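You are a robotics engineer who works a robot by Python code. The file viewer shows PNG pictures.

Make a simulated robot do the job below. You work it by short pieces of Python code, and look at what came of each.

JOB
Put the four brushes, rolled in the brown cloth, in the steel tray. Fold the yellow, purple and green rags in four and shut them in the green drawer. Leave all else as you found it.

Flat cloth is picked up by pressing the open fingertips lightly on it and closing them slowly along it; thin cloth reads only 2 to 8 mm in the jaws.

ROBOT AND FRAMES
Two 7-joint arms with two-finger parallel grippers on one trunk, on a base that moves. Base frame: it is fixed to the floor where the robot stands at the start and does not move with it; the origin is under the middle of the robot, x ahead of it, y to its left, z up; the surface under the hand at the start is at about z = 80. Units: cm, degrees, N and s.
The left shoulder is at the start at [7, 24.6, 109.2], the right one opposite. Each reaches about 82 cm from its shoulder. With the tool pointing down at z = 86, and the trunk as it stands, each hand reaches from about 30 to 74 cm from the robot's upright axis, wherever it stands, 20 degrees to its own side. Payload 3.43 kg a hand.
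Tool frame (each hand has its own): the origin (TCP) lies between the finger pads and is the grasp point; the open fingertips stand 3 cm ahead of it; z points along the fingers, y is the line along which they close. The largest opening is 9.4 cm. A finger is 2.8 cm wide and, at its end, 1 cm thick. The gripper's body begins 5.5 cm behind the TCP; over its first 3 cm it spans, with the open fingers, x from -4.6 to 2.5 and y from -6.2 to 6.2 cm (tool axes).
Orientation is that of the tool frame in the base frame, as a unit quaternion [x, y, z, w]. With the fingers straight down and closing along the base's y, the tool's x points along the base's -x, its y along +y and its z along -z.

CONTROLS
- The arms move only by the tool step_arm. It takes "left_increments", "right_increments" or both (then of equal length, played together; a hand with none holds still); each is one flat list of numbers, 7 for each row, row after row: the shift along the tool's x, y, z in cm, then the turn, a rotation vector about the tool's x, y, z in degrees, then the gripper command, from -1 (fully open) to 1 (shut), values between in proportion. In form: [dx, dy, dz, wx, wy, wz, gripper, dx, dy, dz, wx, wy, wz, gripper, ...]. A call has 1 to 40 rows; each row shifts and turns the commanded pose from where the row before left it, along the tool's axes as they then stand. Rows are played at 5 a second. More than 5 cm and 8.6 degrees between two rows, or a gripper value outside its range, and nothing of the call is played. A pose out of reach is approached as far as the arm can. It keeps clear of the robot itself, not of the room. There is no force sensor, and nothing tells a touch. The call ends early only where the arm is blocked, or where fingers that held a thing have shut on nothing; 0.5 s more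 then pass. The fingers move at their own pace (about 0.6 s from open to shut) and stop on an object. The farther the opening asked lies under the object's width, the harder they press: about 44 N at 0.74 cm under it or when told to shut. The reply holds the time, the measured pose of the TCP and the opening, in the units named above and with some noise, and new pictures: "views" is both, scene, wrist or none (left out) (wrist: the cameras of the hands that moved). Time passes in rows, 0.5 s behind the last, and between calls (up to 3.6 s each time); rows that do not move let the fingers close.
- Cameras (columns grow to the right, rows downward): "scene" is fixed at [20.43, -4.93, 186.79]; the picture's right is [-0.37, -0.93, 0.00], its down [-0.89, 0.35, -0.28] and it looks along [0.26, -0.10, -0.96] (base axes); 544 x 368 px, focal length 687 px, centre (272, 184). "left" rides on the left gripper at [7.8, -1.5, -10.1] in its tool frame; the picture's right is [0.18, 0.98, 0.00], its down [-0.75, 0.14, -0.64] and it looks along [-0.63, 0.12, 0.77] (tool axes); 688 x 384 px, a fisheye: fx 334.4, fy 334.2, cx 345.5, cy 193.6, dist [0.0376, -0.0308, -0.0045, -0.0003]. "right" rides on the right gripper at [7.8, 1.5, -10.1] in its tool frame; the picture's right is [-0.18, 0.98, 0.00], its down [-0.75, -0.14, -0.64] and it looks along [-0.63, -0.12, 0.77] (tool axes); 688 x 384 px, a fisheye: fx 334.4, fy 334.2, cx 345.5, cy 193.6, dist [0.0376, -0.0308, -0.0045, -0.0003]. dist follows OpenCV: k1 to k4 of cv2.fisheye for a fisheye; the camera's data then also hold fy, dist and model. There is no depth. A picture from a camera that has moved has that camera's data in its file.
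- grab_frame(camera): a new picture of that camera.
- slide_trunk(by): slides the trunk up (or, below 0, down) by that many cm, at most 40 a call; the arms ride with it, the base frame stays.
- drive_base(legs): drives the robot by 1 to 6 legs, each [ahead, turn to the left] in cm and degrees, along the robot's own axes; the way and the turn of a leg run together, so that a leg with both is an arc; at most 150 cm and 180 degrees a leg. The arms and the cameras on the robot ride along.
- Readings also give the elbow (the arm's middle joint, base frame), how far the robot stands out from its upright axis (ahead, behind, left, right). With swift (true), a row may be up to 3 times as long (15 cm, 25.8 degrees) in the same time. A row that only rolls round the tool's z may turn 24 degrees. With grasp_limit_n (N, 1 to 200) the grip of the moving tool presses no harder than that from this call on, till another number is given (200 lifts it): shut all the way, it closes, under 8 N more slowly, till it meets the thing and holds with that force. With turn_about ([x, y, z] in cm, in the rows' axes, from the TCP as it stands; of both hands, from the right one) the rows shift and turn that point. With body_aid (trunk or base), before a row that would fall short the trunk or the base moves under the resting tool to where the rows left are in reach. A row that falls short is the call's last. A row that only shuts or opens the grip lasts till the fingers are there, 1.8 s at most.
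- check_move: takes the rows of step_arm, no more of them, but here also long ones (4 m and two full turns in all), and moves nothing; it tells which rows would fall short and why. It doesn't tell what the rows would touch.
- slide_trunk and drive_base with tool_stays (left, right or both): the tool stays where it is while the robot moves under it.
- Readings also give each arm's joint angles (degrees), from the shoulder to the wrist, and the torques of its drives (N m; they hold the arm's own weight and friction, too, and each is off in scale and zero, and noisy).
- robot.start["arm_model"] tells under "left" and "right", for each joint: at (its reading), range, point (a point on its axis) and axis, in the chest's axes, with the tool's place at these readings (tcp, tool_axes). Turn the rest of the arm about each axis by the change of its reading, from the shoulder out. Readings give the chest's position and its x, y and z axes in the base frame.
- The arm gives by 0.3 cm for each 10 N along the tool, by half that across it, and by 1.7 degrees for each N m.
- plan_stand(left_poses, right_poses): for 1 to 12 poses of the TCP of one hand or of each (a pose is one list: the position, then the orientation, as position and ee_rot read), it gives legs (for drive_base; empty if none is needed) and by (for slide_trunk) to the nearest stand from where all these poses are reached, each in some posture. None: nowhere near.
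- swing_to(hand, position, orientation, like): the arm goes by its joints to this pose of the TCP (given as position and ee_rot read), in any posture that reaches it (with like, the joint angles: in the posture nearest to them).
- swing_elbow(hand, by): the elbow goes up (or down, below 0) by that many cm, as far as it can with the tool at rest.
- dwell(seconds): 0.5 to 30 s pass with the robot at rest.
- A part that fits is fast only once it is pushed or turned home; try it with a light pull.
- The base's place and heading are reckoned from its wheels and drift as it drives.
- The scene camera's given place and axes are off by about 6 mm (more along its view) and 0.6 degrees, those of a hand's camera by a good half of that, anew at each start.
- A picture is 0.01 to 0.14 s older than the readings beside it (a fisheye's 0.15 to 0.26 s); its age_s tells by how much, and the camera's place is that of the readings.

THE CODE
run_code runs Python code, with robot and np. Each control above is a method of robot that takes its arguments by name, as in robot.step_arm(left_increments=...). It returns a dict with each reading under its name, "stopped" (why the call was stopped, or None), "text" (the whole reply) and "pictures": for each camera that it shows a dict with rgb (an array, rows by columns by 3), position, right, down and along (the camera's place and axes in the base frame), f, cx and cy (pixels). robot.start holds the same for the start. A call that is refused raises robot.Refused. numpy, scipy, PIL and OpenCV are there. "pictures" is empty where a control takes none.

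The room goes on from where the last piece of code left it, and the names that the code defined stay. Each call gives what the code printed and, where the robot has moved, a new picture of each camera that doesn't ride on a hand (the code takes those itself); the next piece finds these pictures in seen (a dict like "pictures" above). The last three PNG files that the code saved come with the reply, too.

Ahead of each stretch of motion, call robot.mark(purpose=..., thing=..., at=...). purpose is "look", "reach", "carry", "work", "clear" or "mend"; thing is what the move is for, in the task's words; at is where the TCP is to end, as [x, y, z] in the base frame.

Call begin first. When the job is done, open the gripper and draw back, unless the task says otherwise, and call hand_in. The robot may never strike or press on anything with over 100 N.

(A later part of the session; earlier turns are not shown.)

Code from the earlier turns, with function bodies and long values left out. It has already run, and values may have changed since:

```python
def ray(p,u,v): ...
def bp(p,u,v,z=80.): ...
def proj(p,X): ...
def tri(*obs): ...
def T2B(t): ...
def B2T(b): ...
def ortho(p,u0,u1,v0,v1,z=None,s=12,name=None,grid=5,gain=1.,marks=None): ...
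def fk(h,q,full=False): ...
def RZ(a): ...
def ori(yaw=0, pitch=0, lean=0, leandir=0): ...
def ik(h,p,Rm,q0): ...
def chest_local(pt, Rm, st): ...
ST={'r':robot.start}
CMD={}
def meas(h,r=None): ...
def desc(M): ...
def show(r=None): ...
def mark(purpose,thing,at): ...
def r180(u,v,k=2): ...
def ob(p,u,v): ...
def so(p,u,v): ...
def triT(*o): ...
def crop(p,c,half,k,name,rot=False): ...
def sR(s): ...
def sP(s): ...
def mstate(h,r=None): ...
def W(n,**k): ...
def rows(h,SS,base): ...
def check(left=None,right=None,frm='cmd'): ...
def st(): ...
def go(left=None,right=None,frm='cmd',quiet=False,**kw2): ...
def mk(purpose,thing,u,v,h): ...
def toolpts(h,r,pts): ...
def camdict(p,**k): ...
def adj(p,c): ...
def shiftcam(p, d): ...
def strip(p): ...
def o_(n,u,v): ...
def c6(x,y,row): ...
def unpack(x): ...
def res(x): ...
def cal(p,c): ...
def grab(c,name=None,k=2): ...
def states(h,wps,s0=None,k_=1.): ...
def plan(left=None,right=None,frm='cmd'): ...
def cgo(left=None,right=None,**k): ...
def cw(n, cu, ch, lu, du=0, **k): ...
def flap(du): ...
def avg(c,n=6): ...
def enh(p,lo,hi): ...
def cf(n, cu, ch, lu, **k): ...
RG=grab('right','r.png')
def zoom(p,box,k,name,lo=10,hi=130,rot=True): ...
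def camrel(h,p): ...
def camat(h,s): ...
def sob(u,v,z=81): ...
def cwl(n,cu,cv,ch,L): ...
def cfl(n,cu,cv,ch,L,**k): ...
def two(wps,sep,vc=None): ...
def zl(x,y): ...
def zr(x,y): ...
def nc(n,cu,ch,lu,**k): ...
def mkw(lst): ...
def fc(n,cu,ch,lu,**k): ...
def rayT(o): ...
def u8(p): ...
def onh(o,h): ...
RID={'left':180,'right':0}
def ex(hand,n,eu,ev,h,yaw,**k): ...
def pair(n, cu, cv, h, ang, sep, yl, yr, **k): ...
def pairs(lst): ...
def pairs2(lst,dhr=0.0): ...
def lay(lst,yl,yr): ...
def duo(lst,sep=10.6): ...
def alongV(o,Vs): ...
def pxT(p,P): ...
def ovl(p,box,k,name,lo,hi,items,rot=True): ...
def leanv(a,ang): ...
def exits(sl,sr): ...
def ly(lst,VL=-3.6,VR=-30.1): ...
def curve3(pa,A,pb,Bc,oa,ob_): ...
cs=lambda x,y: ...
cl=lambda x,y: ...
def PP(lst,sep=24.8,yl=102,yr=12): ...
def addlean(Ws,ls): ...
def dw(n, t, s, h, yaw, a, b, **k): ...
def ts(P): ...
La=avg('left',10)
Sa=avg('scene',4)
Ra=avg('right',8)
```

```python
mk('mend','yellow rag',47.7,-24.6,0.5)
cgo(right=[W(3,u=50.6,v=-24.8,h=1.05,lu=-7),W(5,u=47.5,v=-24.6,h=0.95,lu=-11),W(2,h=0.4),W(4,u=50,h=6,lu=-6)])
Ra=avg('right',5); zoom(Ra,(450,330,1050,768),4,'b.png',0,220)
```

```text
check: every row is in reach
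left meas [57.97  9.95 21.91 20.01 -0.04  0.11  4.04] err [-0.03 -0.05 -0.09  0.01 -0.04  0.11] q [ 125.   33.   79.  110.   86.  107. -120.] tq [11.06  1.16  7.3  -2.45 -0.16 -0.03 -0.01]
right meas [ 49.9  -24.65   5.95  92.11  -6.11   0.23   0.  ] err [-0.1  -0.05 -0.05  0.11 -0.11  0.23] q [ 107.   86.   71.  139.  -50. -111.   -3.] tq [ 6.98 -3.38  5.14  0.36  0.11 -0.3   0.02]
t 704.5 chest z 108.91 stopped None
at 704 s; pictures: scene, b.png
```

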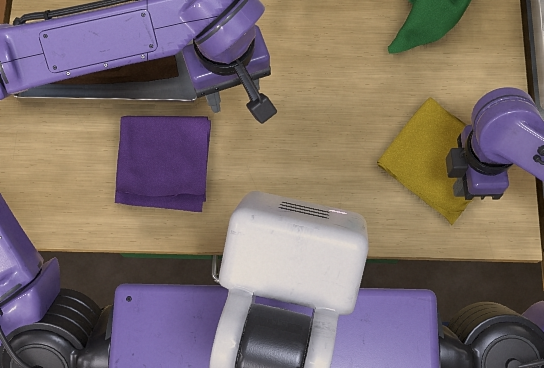

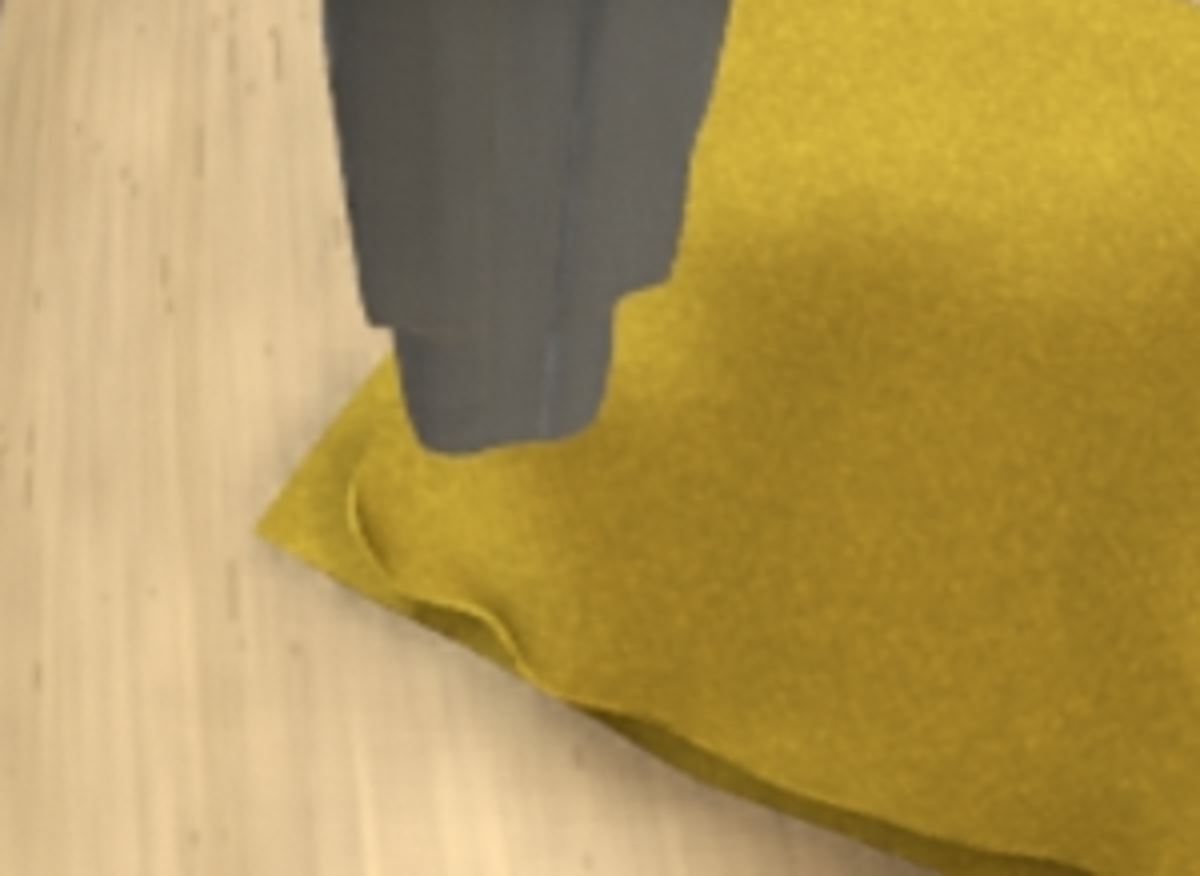

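```python
La=avg('left',6); grab('left','l.png')
ortho(enh(RG,0,160),72,100,-36,-10,z=81,s=40,grid=2,name='a.png')
print(B2T(np.array(RG['position'])))
```

```text
[ 76.85 -23.79 107.03]
at 704 s; pictures: l.png, a.png
```

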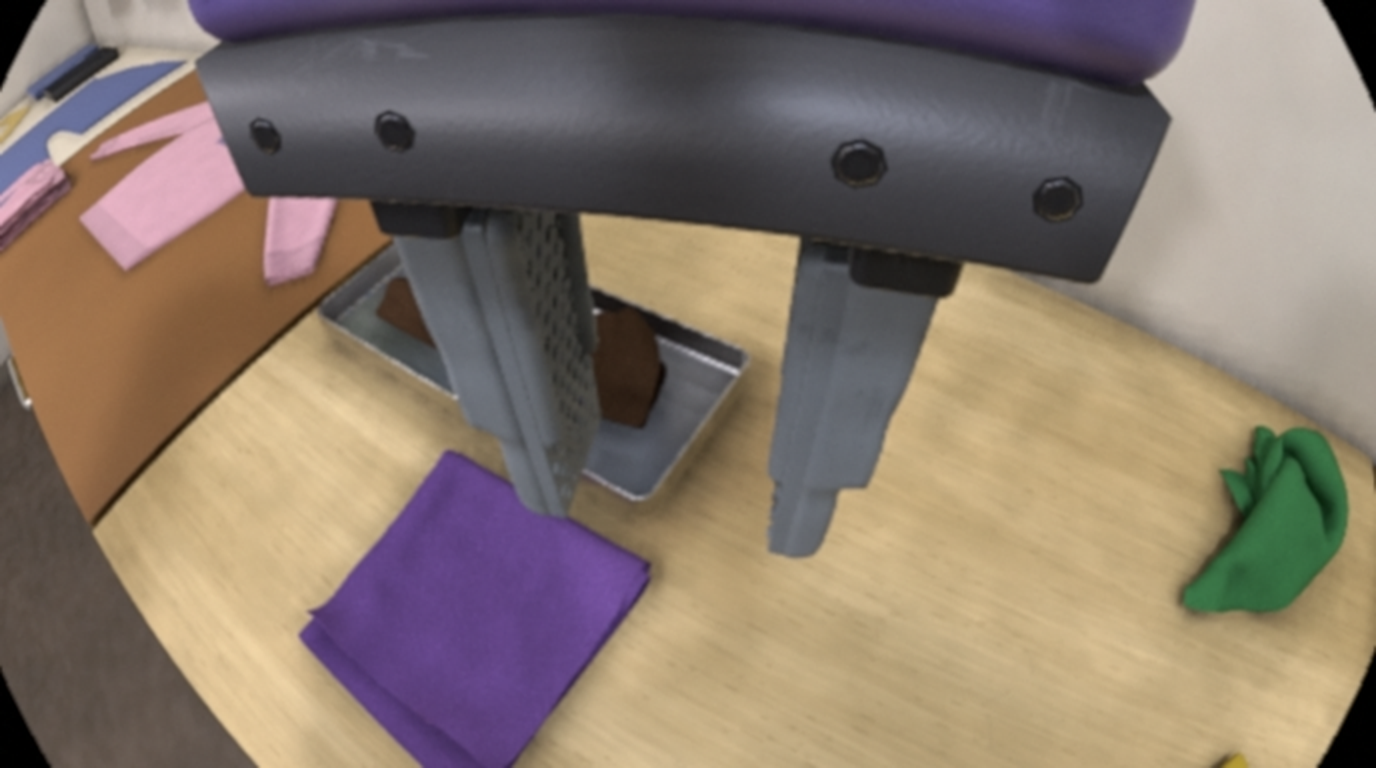

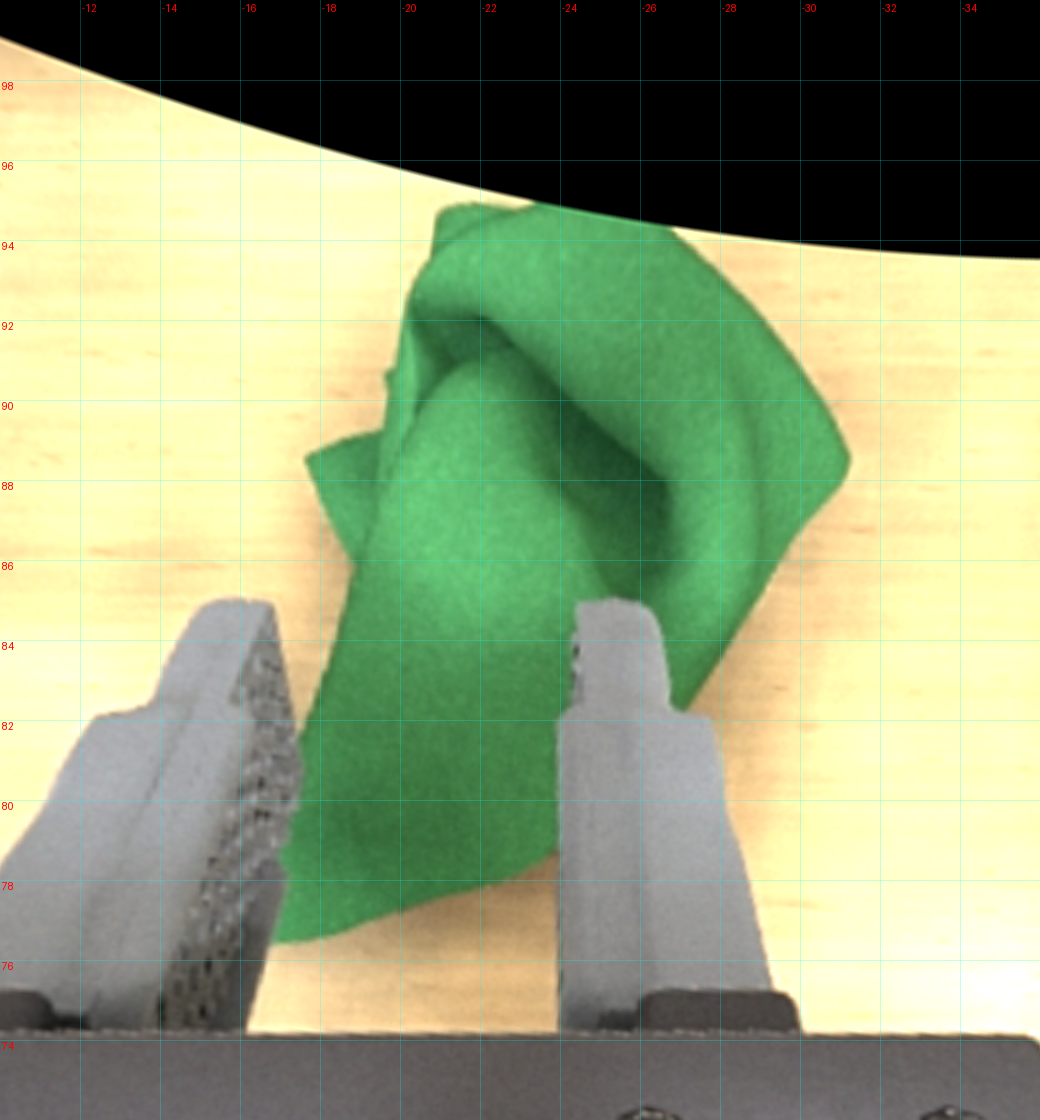

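```python
La=avg('left',12); zoom(La,(1160,400,1376,630),10,'a.png',10,150)
print(onh(ob(La,1221,471),0.3),onh(ob(La,1221,471),1.5))
```

```text
[ 88.6 -18.2  80.3] [ 87.3 -17.3  81.5]
at 704 s; pictures: a.png
```

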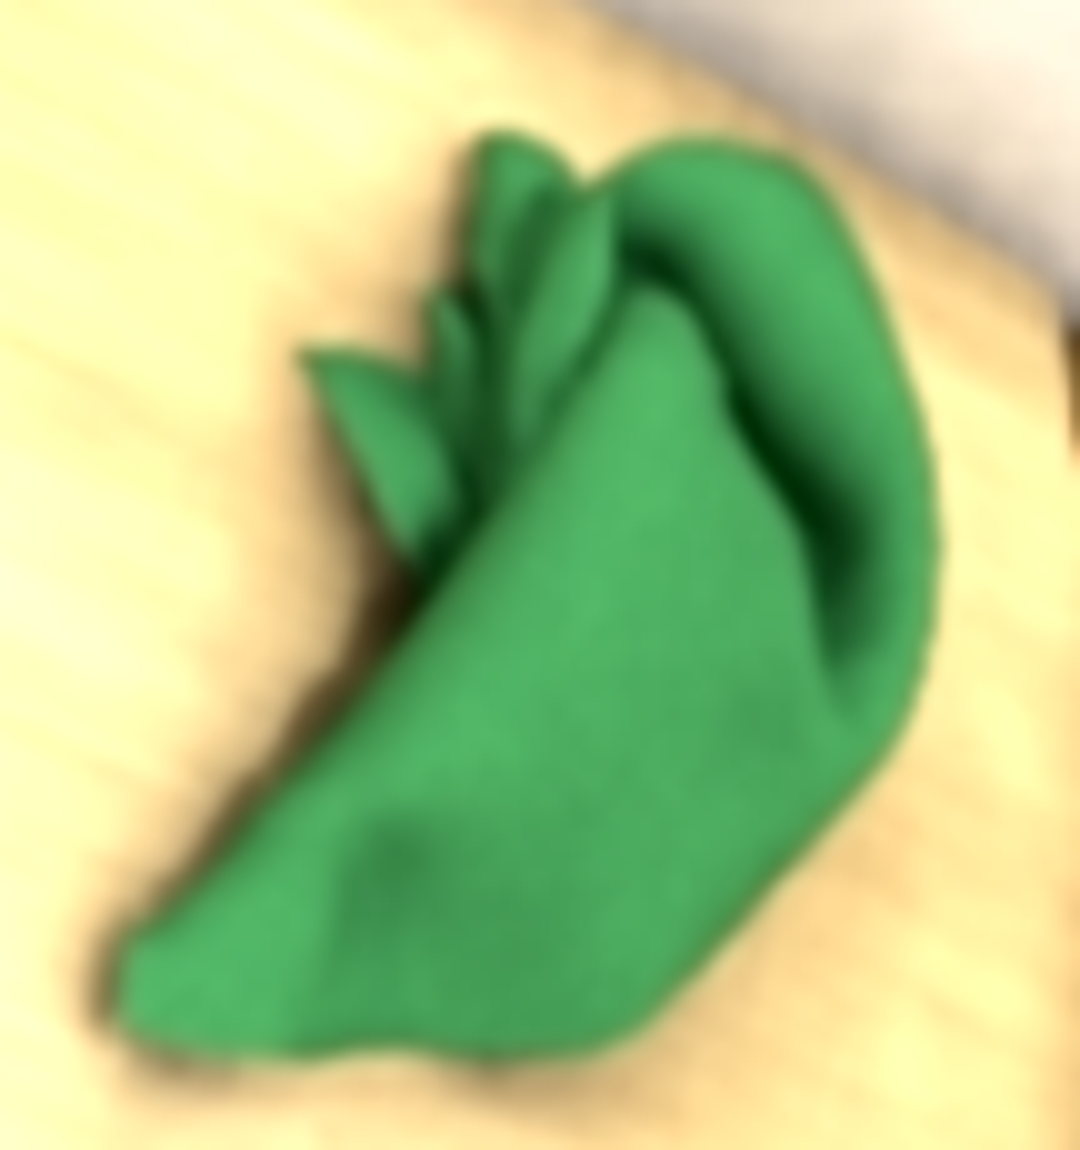

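```python
mk('reach','green rag',88.2,-18,0)
cgo(right=[W(7,u=68,v=-19,h=12,yaw=40,lu=0,lv=-2,w=3.3),W(8,u=87.6,v=-17.3,h=6.5,yaw=-20,lu=9,lv=-7)])
Ra=avg('right',8); zoom(Ra,(450,250,1150,768),4,'a.png',0,170)
ortho(enh(Ra,0,170),80,96,-27,-11,z=80.5,s=50,grid=1,name='b.png')
```

```text
check: every row is in reach
left meas [57.97  9.97 21.9  20.01 -0.04  0.11  4.04] err [-0.03 -0.03 -0.1   0.01 -0.04  0.11] q [ 125.   33.   79.  110.   86.  107. -120.] tq [10.66  1.6   7.6  -2.39 -0.11 -0.07 -0.02]
right meas [ 87.47 -17.21   6.48 -19.9    9.13  -6.89   3.2 ] err [-0.13  0.09 -0.02  0.1   0.13  0.11] q [ 99.  17.  67.  48. -53. -91.  76.] tq [18.05 -1.19  3.86 -2.   -0.25 -0.11  0.03]
t 708.4 chest z 108.95 stopped None
at 708 s; pictures: scene, a.png, b.png
```

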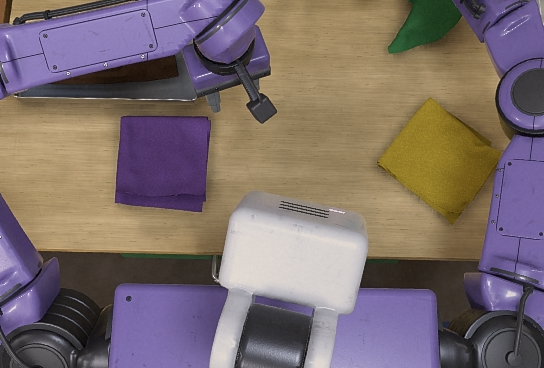

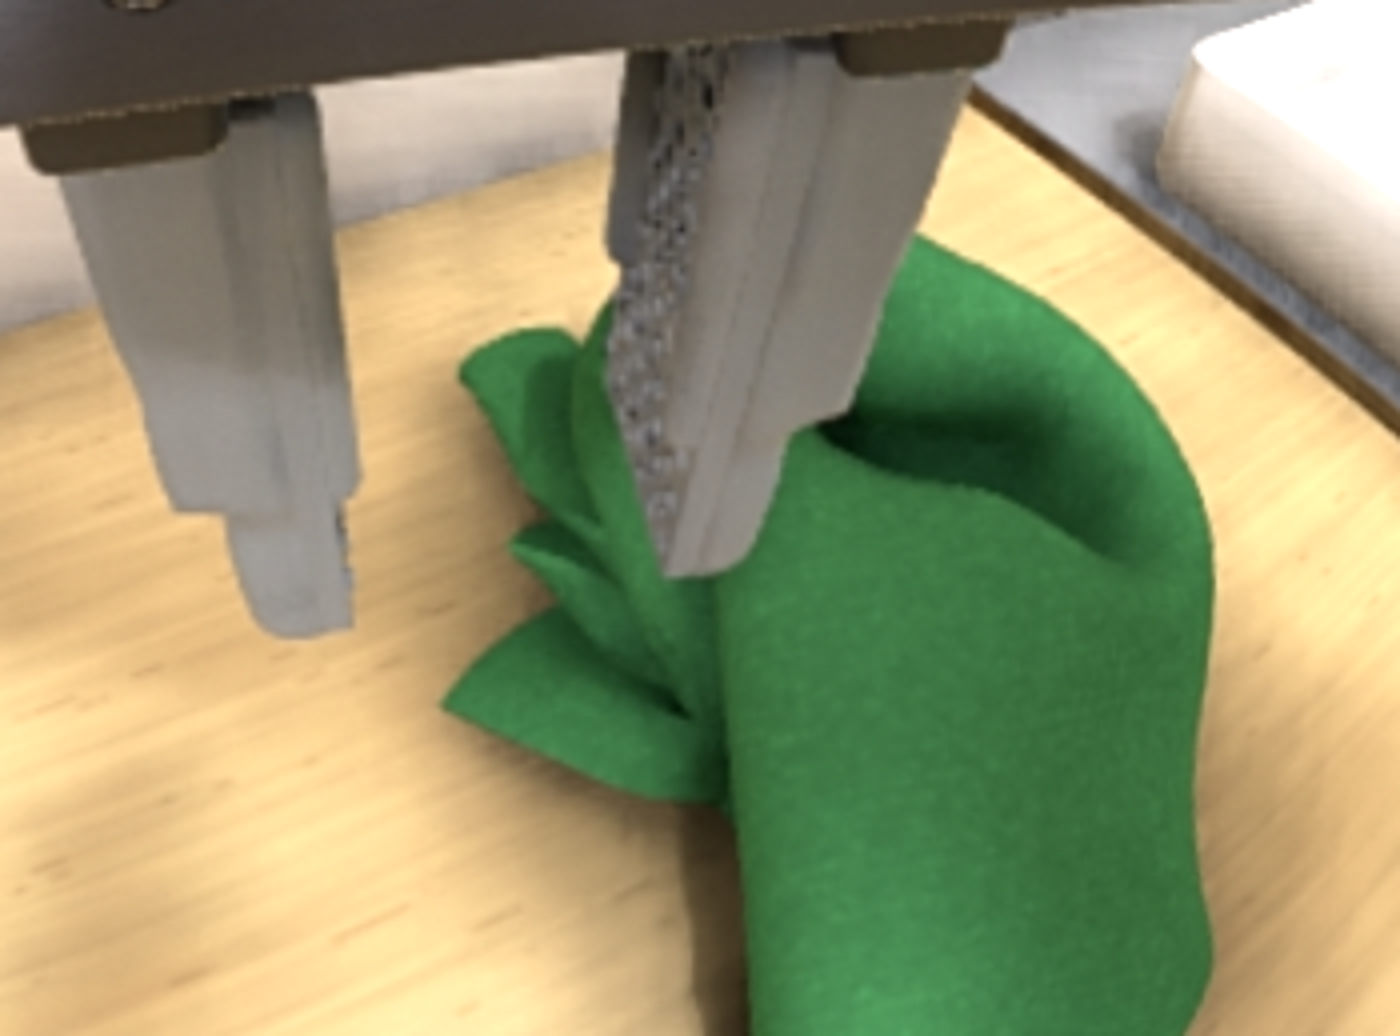

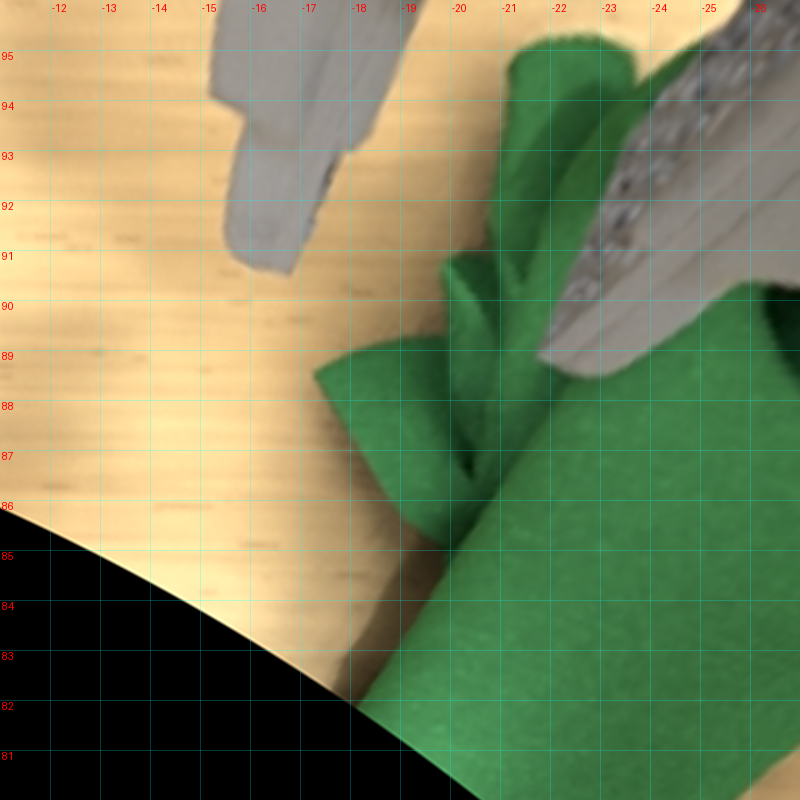

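```python
q=pxT(RG,[88.55,-17.6,81]); print(q)
print(triT(ob(Ra,450+443/2,250+706/2),(RG,*q)), triT(ob(Ra,450+443/2,250+706/2),ob(La,1219,470.5)))
q2=pxT(RG,[90.7,-19.6,81]); print(triT(ob(Ra,450+510/2,250+545/2),(RG,*q2)))
```

```text
[294.7   74.09]
(array([ 88.81, -17.43,  80.16]), [0.11, 0.11]) (array([ 88.22, -17.43,  80.76]), [0.25, 0.25])
(array([ 90.53, -19.64,  81.02]), [0.14, 0.14])
at 708 s; pictures: none, as the robot has not moved
```

```python
mk('reach','green rag',87.8,-19.3,0)
cgo(right=[W(5,u=88.45,v=-17.85,h=1.0,yaw=-22),W(2,h=0.35),W(6,u=87.85,v=-19.25,h=0.25,w=0)],grasp_limit_n=20)
Ra=avg('right',4); zoom(Ra,(450,330,1050,768),4,'a.png',0,170)
```

```text
check: every row is in reach
left meas [57.98  9.97 21.9  20.01 -0.04  0.11  4.04] err [-0.02 -0.03 -0.1   0.01 -0.04  0.11] q [ 125.   33.   79.  110.   86.  107. -120.] tq [11.64  0.41  7.62 -2.46 -0.15 -0.01 -0.04]
right meas [ 87.75 -19.23   0.32 -21.87   8.89  -6.82   0.08] err [-0.1   0.02  0.07  0.13 -0.11  0.18] q [ 93.  18.  66.  44. -57. -84.  73.] tq [16.59 -1.14  3.35 -1.73 -0.1  -0.27  0.01]
t 711.6 chest z 108.9 stopped None
at 712 s; pictures: scene, a.png
```

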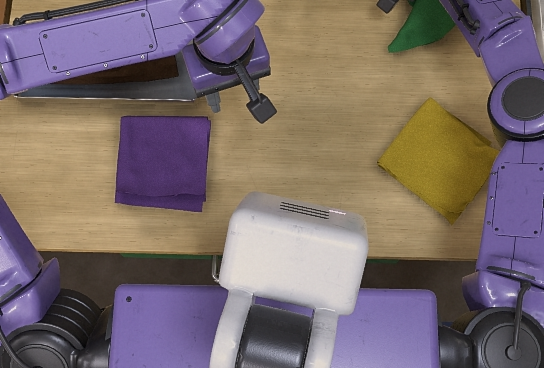

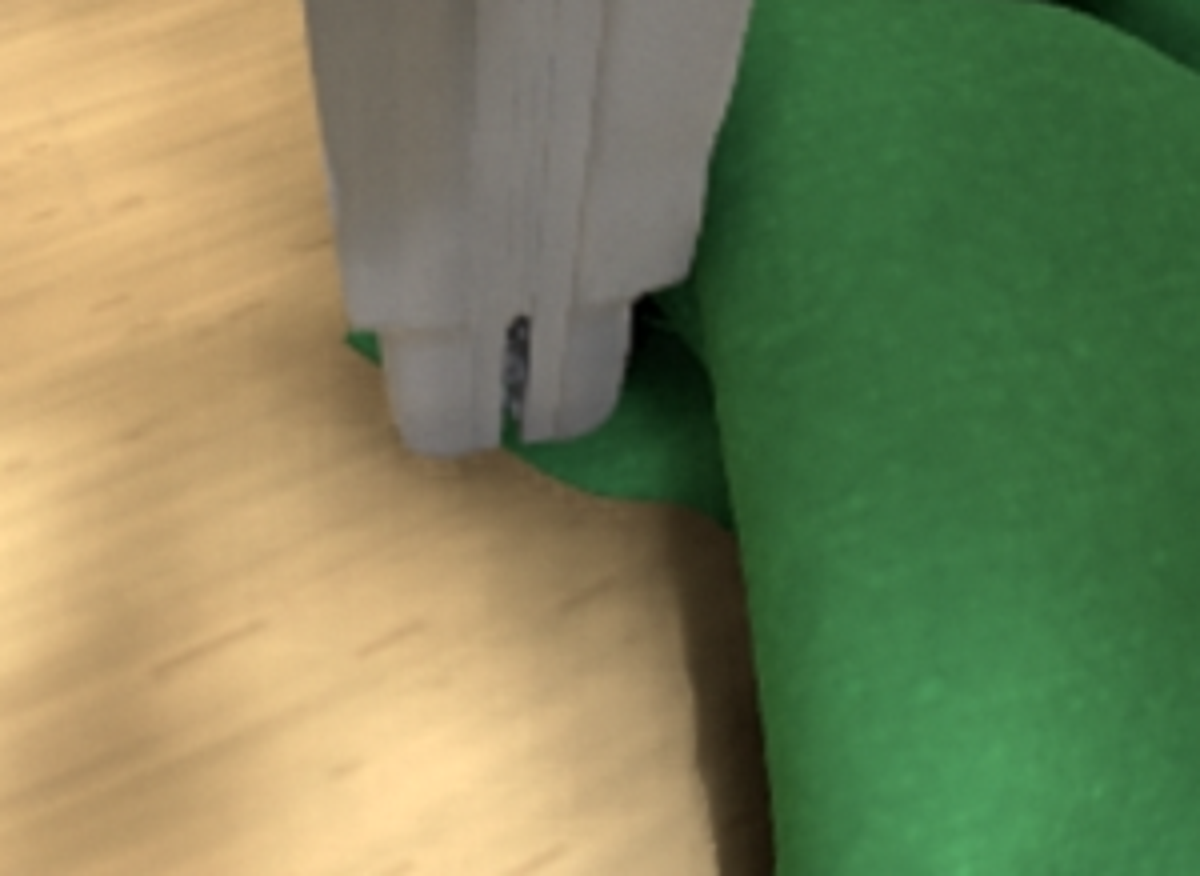

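```python
mk('mend','green rag',83.5,-12.5,0)
cgo(right=[W(2,h=0.05,lu=7,lv=-3),W(8,u=83.6,v=-12.3,h=-0.05,lu=0,lv=0),W(3,h=4.5,w=4)],quiet=False)
Ra=avg('right',4); zoom(Ra,(450,250,1150,768),4,'a.png',0,170)
Sa=avg('scene',3)
```

```text
check: every row is in reach
left meas [58.    9.97 21.89 20.01 -0.04  0.11  4.04] err [-0.   -0.03 -0.11  0.01 -0.04  0.11] q [ 125.   33.   79.  110.   86.  107. -120.] tq [11.1   1.25  7.45 -2.18 -0.14 -0.06 -0.04]
right meas [ 83.5  -12.29   4.42 -22.01  -0.11  -0.12   4.03] err [-0.1   0.01 -0.08 -0.01 -0.11 -0.12] q [ 96.  16.  70.  48. -44. -97.  81.] tq [18.69 -1.06  4.08 -1.83  0.07 -0.27  0.  ]
t 714.7 chest z 109.02 stopped None
at 715 s; pictures: scene, a.png
```

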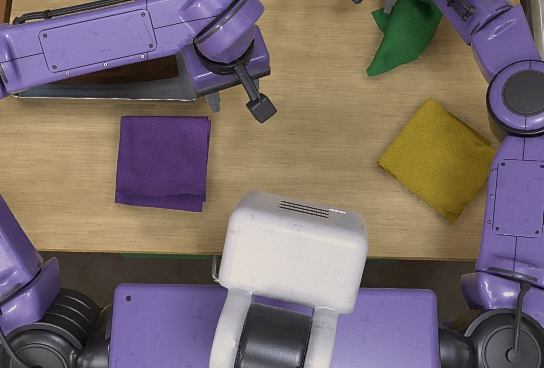

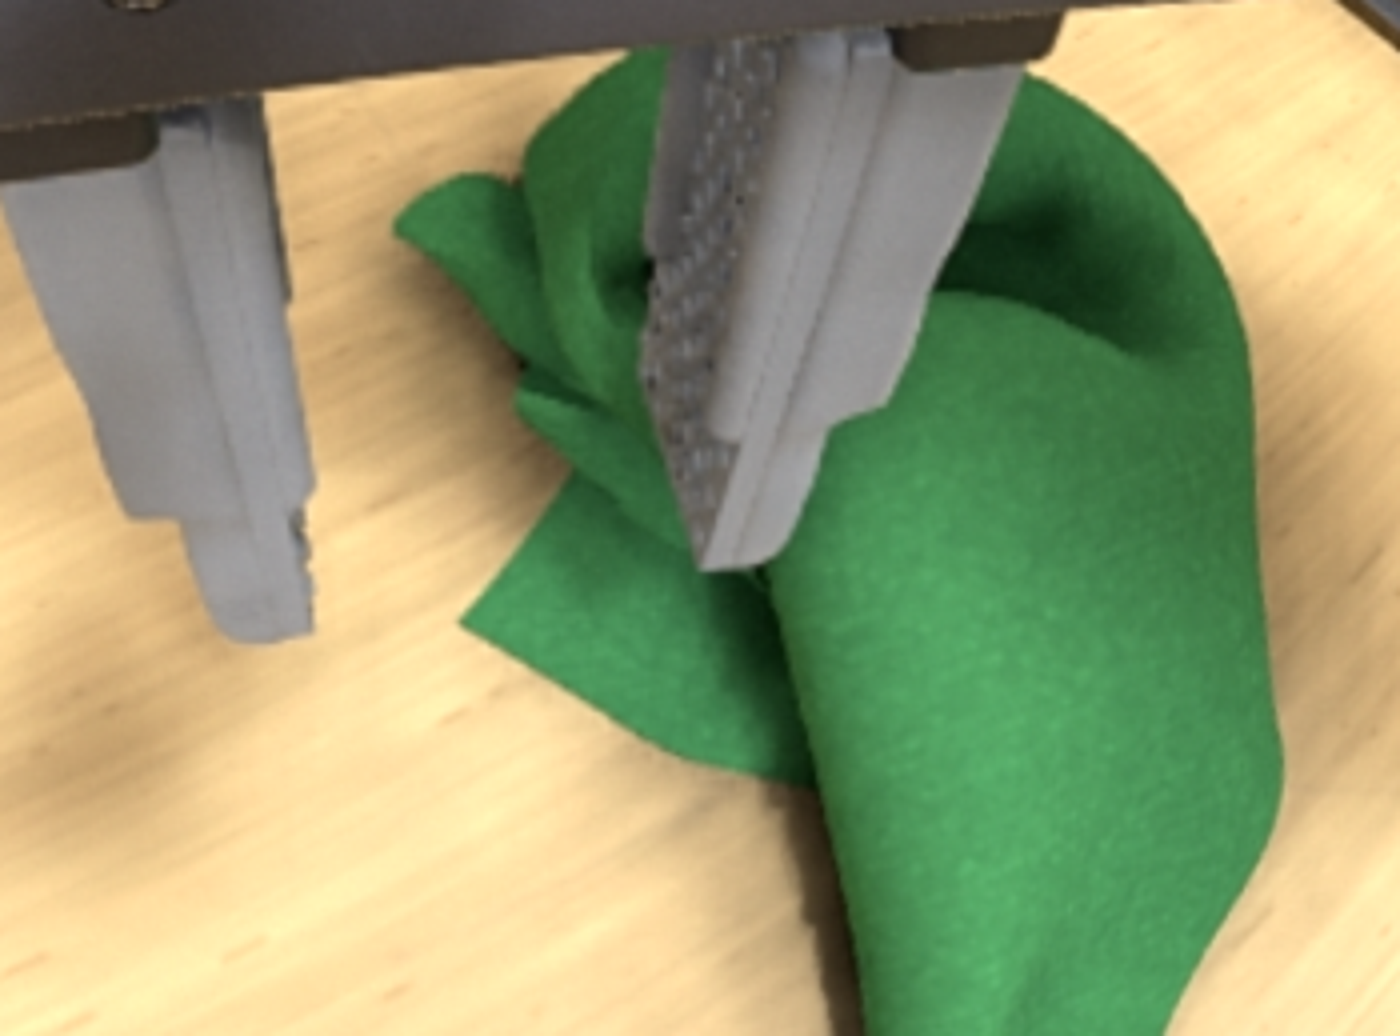

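```python
ortho(enh(Ra,0,170),76,92,-22,-6,z=80.2,s=50,grid=1,name='b.png')
print(onh(ob(Ra,450+460/2,250+622/2),0.2))
```

```text
[ 83.9 -12.2  80.2]
at 715 s; pictures: b.png
```

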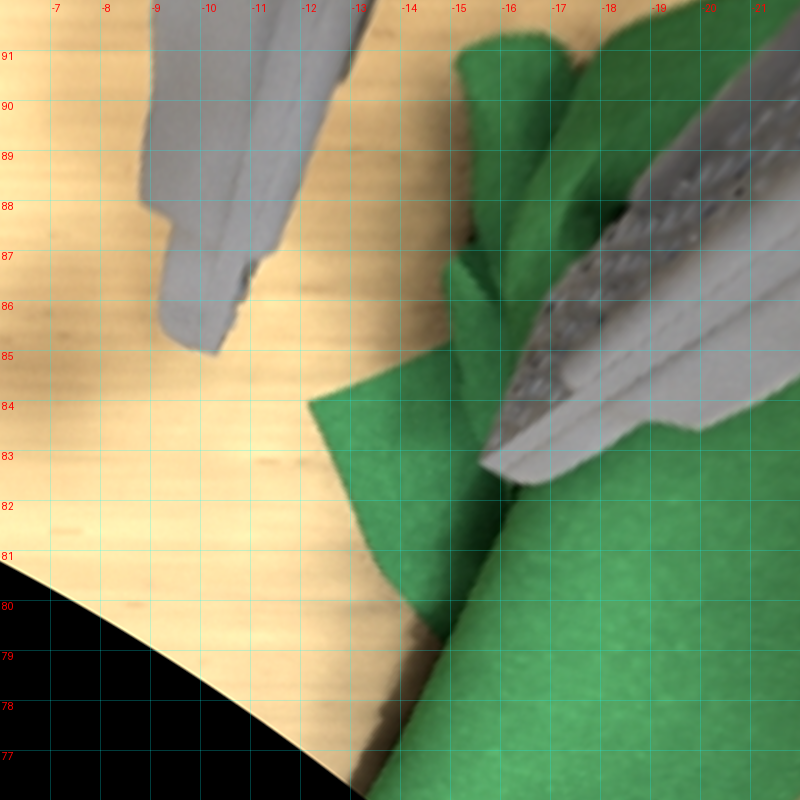

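```python
RID['right']=180
mk('reach','green rag',83.3,-13,0)
cgo(right=[ex('right',11,83.0,-14.4,3.2,76,w=3.5),W(3,h=0.6),W(2,h=-0.15),W(6,w=0)],grasp_limit_n=15)
Ra=avg('right',4); zoom(Ra,(450,330,1050,768),4,'a.png',0,170)
```

```text
check: every row is in reach
left meas [57.94  9.99 21.92 20.01  0.    0.    4.04] err [-0.06 -0.01 -0.08  0.01  0.    0.  ] q [ 125.   33.   79.  110.   86.  107. -120.] tq [11.06  1.1   7.39 -2.33 -0.13 -0.01 -0.03]
right meas [ 83.27 -13.08   0.12  75.99   0.27  -0.39   0.26] err [-0.07 -0.04  0.27 -0.01  0.27 -0.39] q [ 87.  18.  82.  48. -57. -98. -16.] tq [15.54 -1.32  3.04  0.56  0.05 -0.12  0.03]
t 724.9 chest z 108.89 stopped None
at 725 s; pictures: scene, a.png
```

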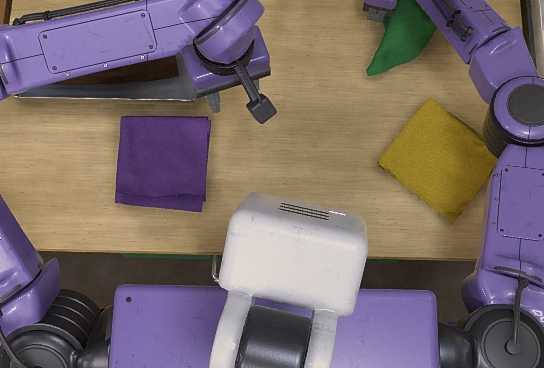

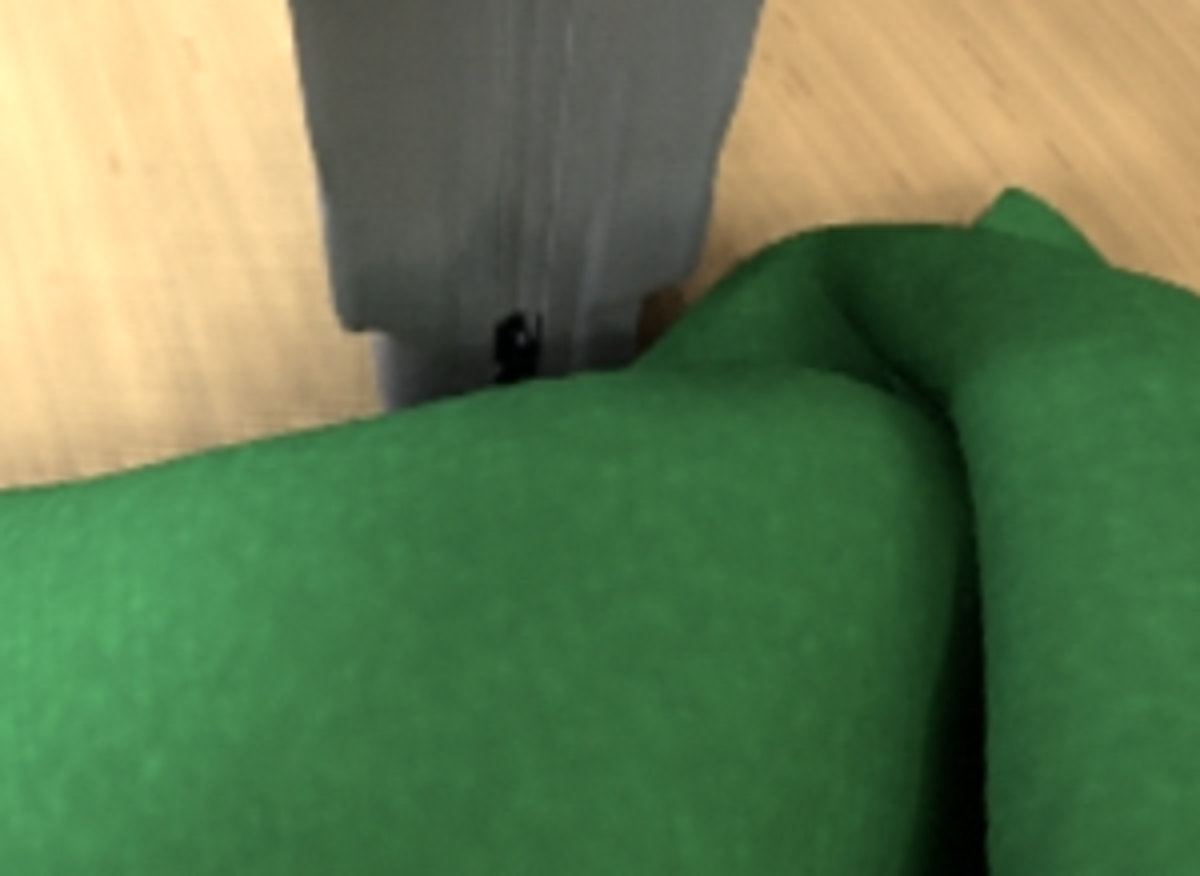

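```python
mk('work','green rag',68,-3,43)
Rw=[W(6,u=81,v=-10,h=14,lu=4),W(6,u=77,v=-7,h=33,lu=12,lv=4),W(6,u=68,v=-3,h=43.5,lu=16,lv=8)]
Lw=[W(8,u=60,v=17,h=21,yaw=60,lv=-20),W(10,u=66,v=16,h=17,yaw=90,lv=-62)]
cgo(Lw,Rw); robot.dwell(seconds=1)
Sa=grab('scene','s.png'); La=avg('left',4); grab('left','l.png'); grab('right','r.png')
```

```text
check: every row is in reach
left meas [ 66.04  16.03  16.9   90.14   0.08 -61.73   4.04] err [ 0.04  0.03 -0.1   0.14  0.08  0.27] q [ 92.  69.  86. 108. 129.  64. -89.] tq [10.35 -0.37  8.87  0.17  0.6  -0.13 -0.01]
right meas [67.93 -3.01 43.44 75.89 15.79  7.96  0.26] err [-0.07 -0.01 -0.06 -0.11 -0.21 -0.04] q [ 134.   24.   90.   74.  -19. -126.   24.] tq [12.57  0.38  4.64 -2.85 -0.27 -0.05  0.02]
t 729.2 chest z 108.94 stopped None
at 733 s; pictures: scene, s.png, l.png, r.png
```

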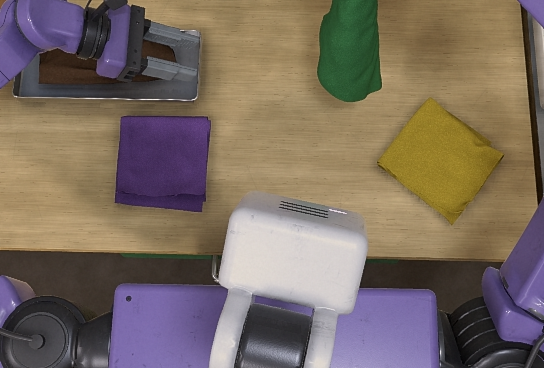

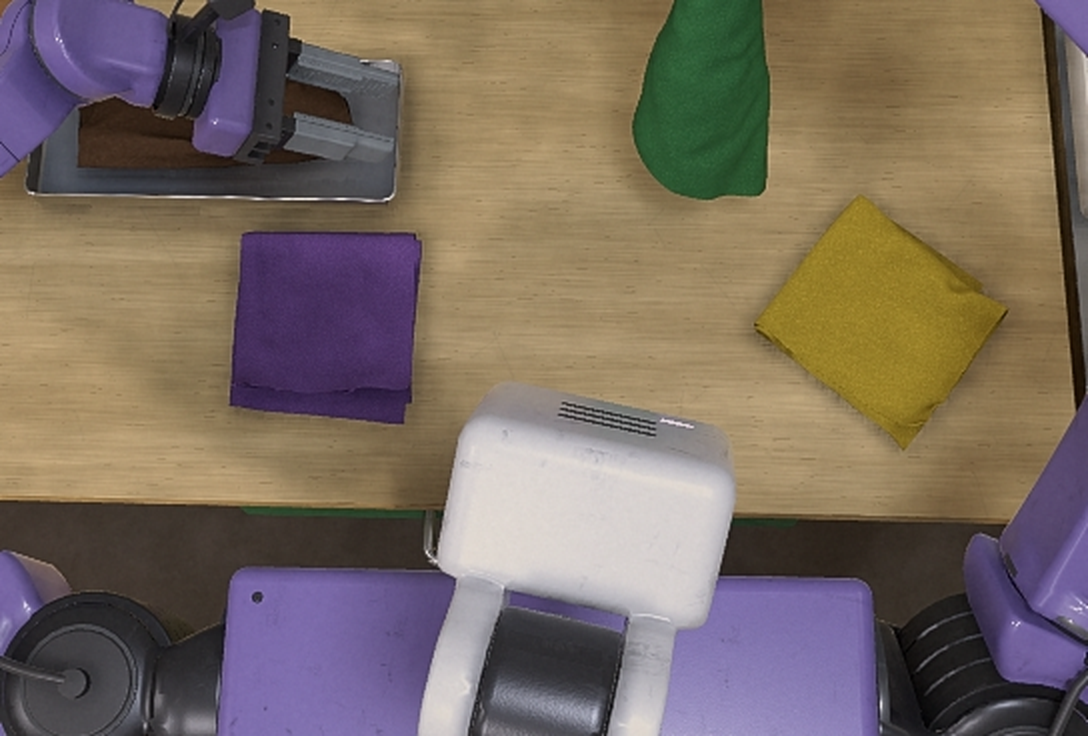

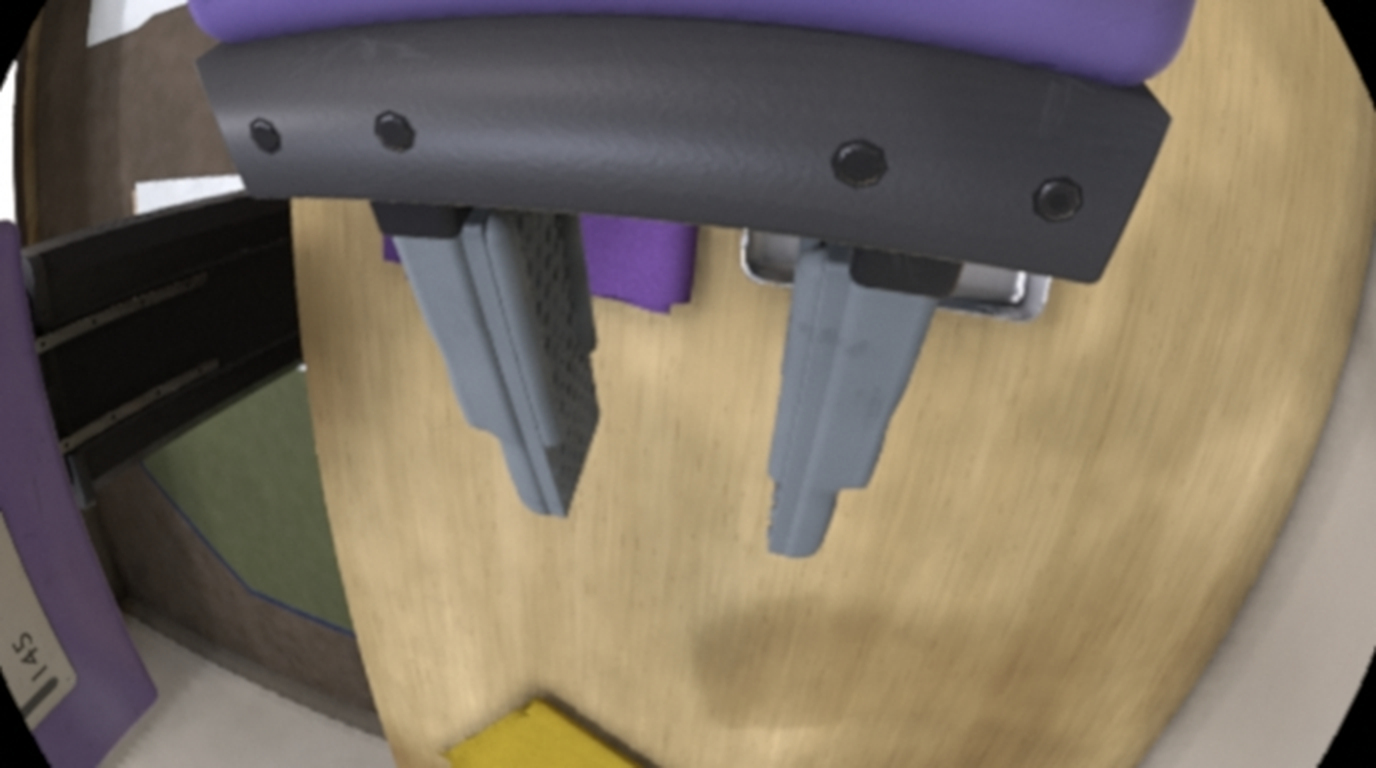

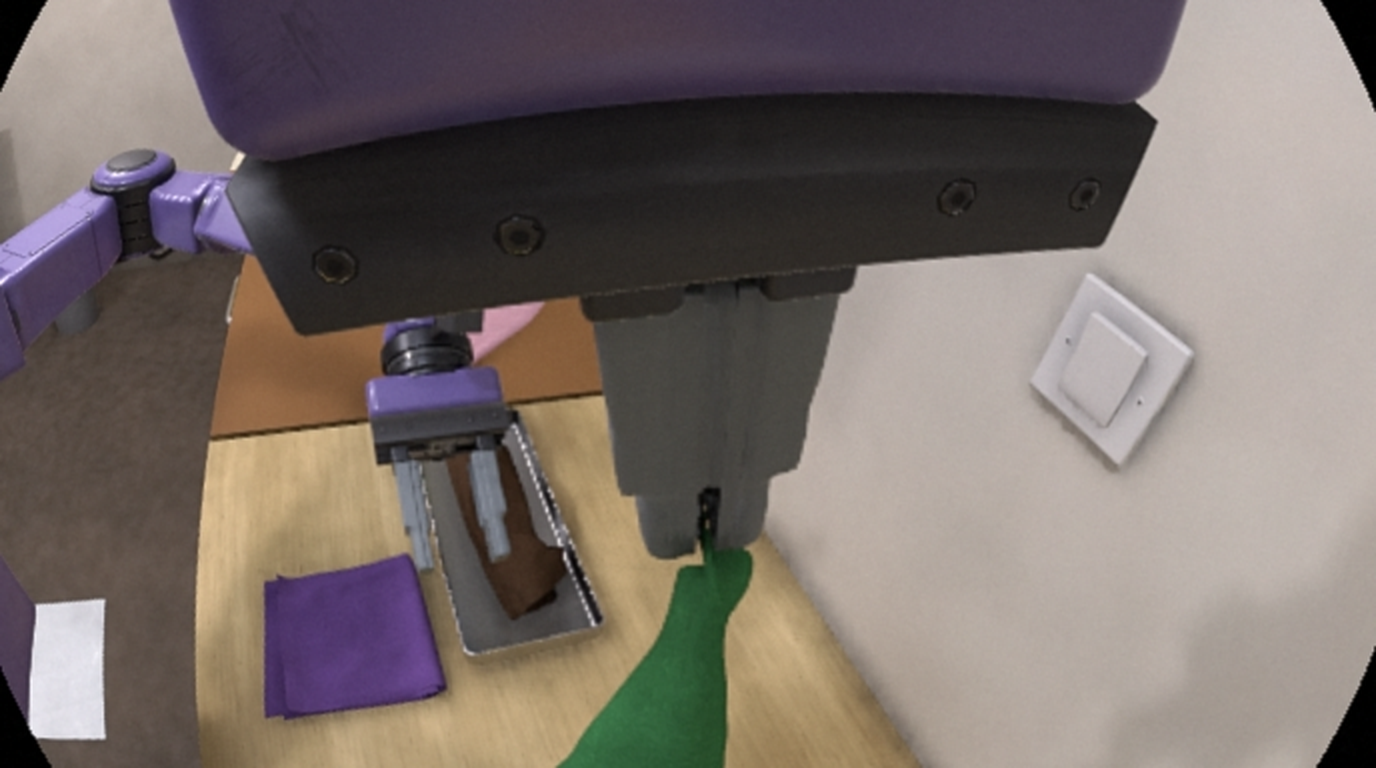

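```python
def roll(hand,deg):
    n=int(np.ceil(abs(deg)/23)); g=float(rows(hand,CMD[hand][None],(sP(CMD[hand]),sR(CMD[hand])))[0,6])
    r=robot.step_arm(**{hand+'_increments':[0,0,0,0,0,-deg/n,g]*n},views='none'); ST['r']=r
    if r['stopped']: print('STOPPED',r['text']); w=CMD[hand][6]; CMD[hand]=mstate(hand); CMD[hand][6]=w
    else: CMD[hand][3]+=deg
    st()
mk('look','green rag',66,16,17)
roll('left',180)
La=avg('left',4); grab('left','l.png'); zoom(La,(500,200,1000,768),4,'a.png',0,170)
```

```text
left meas [ 66.05  16.05  16.95 270.03   0.06 -61.89   4.04] err [ 0.05  0.05 -0.05  0.03  0.06  0.11] q [112.  66.  61. 108. 142.  60.  84.] tq [11.16 -3.66  8.62 -0.54  0.5   0.1   0.  ]
right meas [67.93 -3.04 43.42 75.89 15.79  7.96  0.26] err [-0.07 -0.04 -0.08 -0.11 -0.21 -0.04] q [ 134.   24.   90.   74.  -19. -126.   24.] tq [12.19  0.01  4.46 -2.95 -0.21 -0.12 -0.04]
t 736.0 chest z 108.94 stopped None
at 737 s; pictures: scene, l.png, a.png
```

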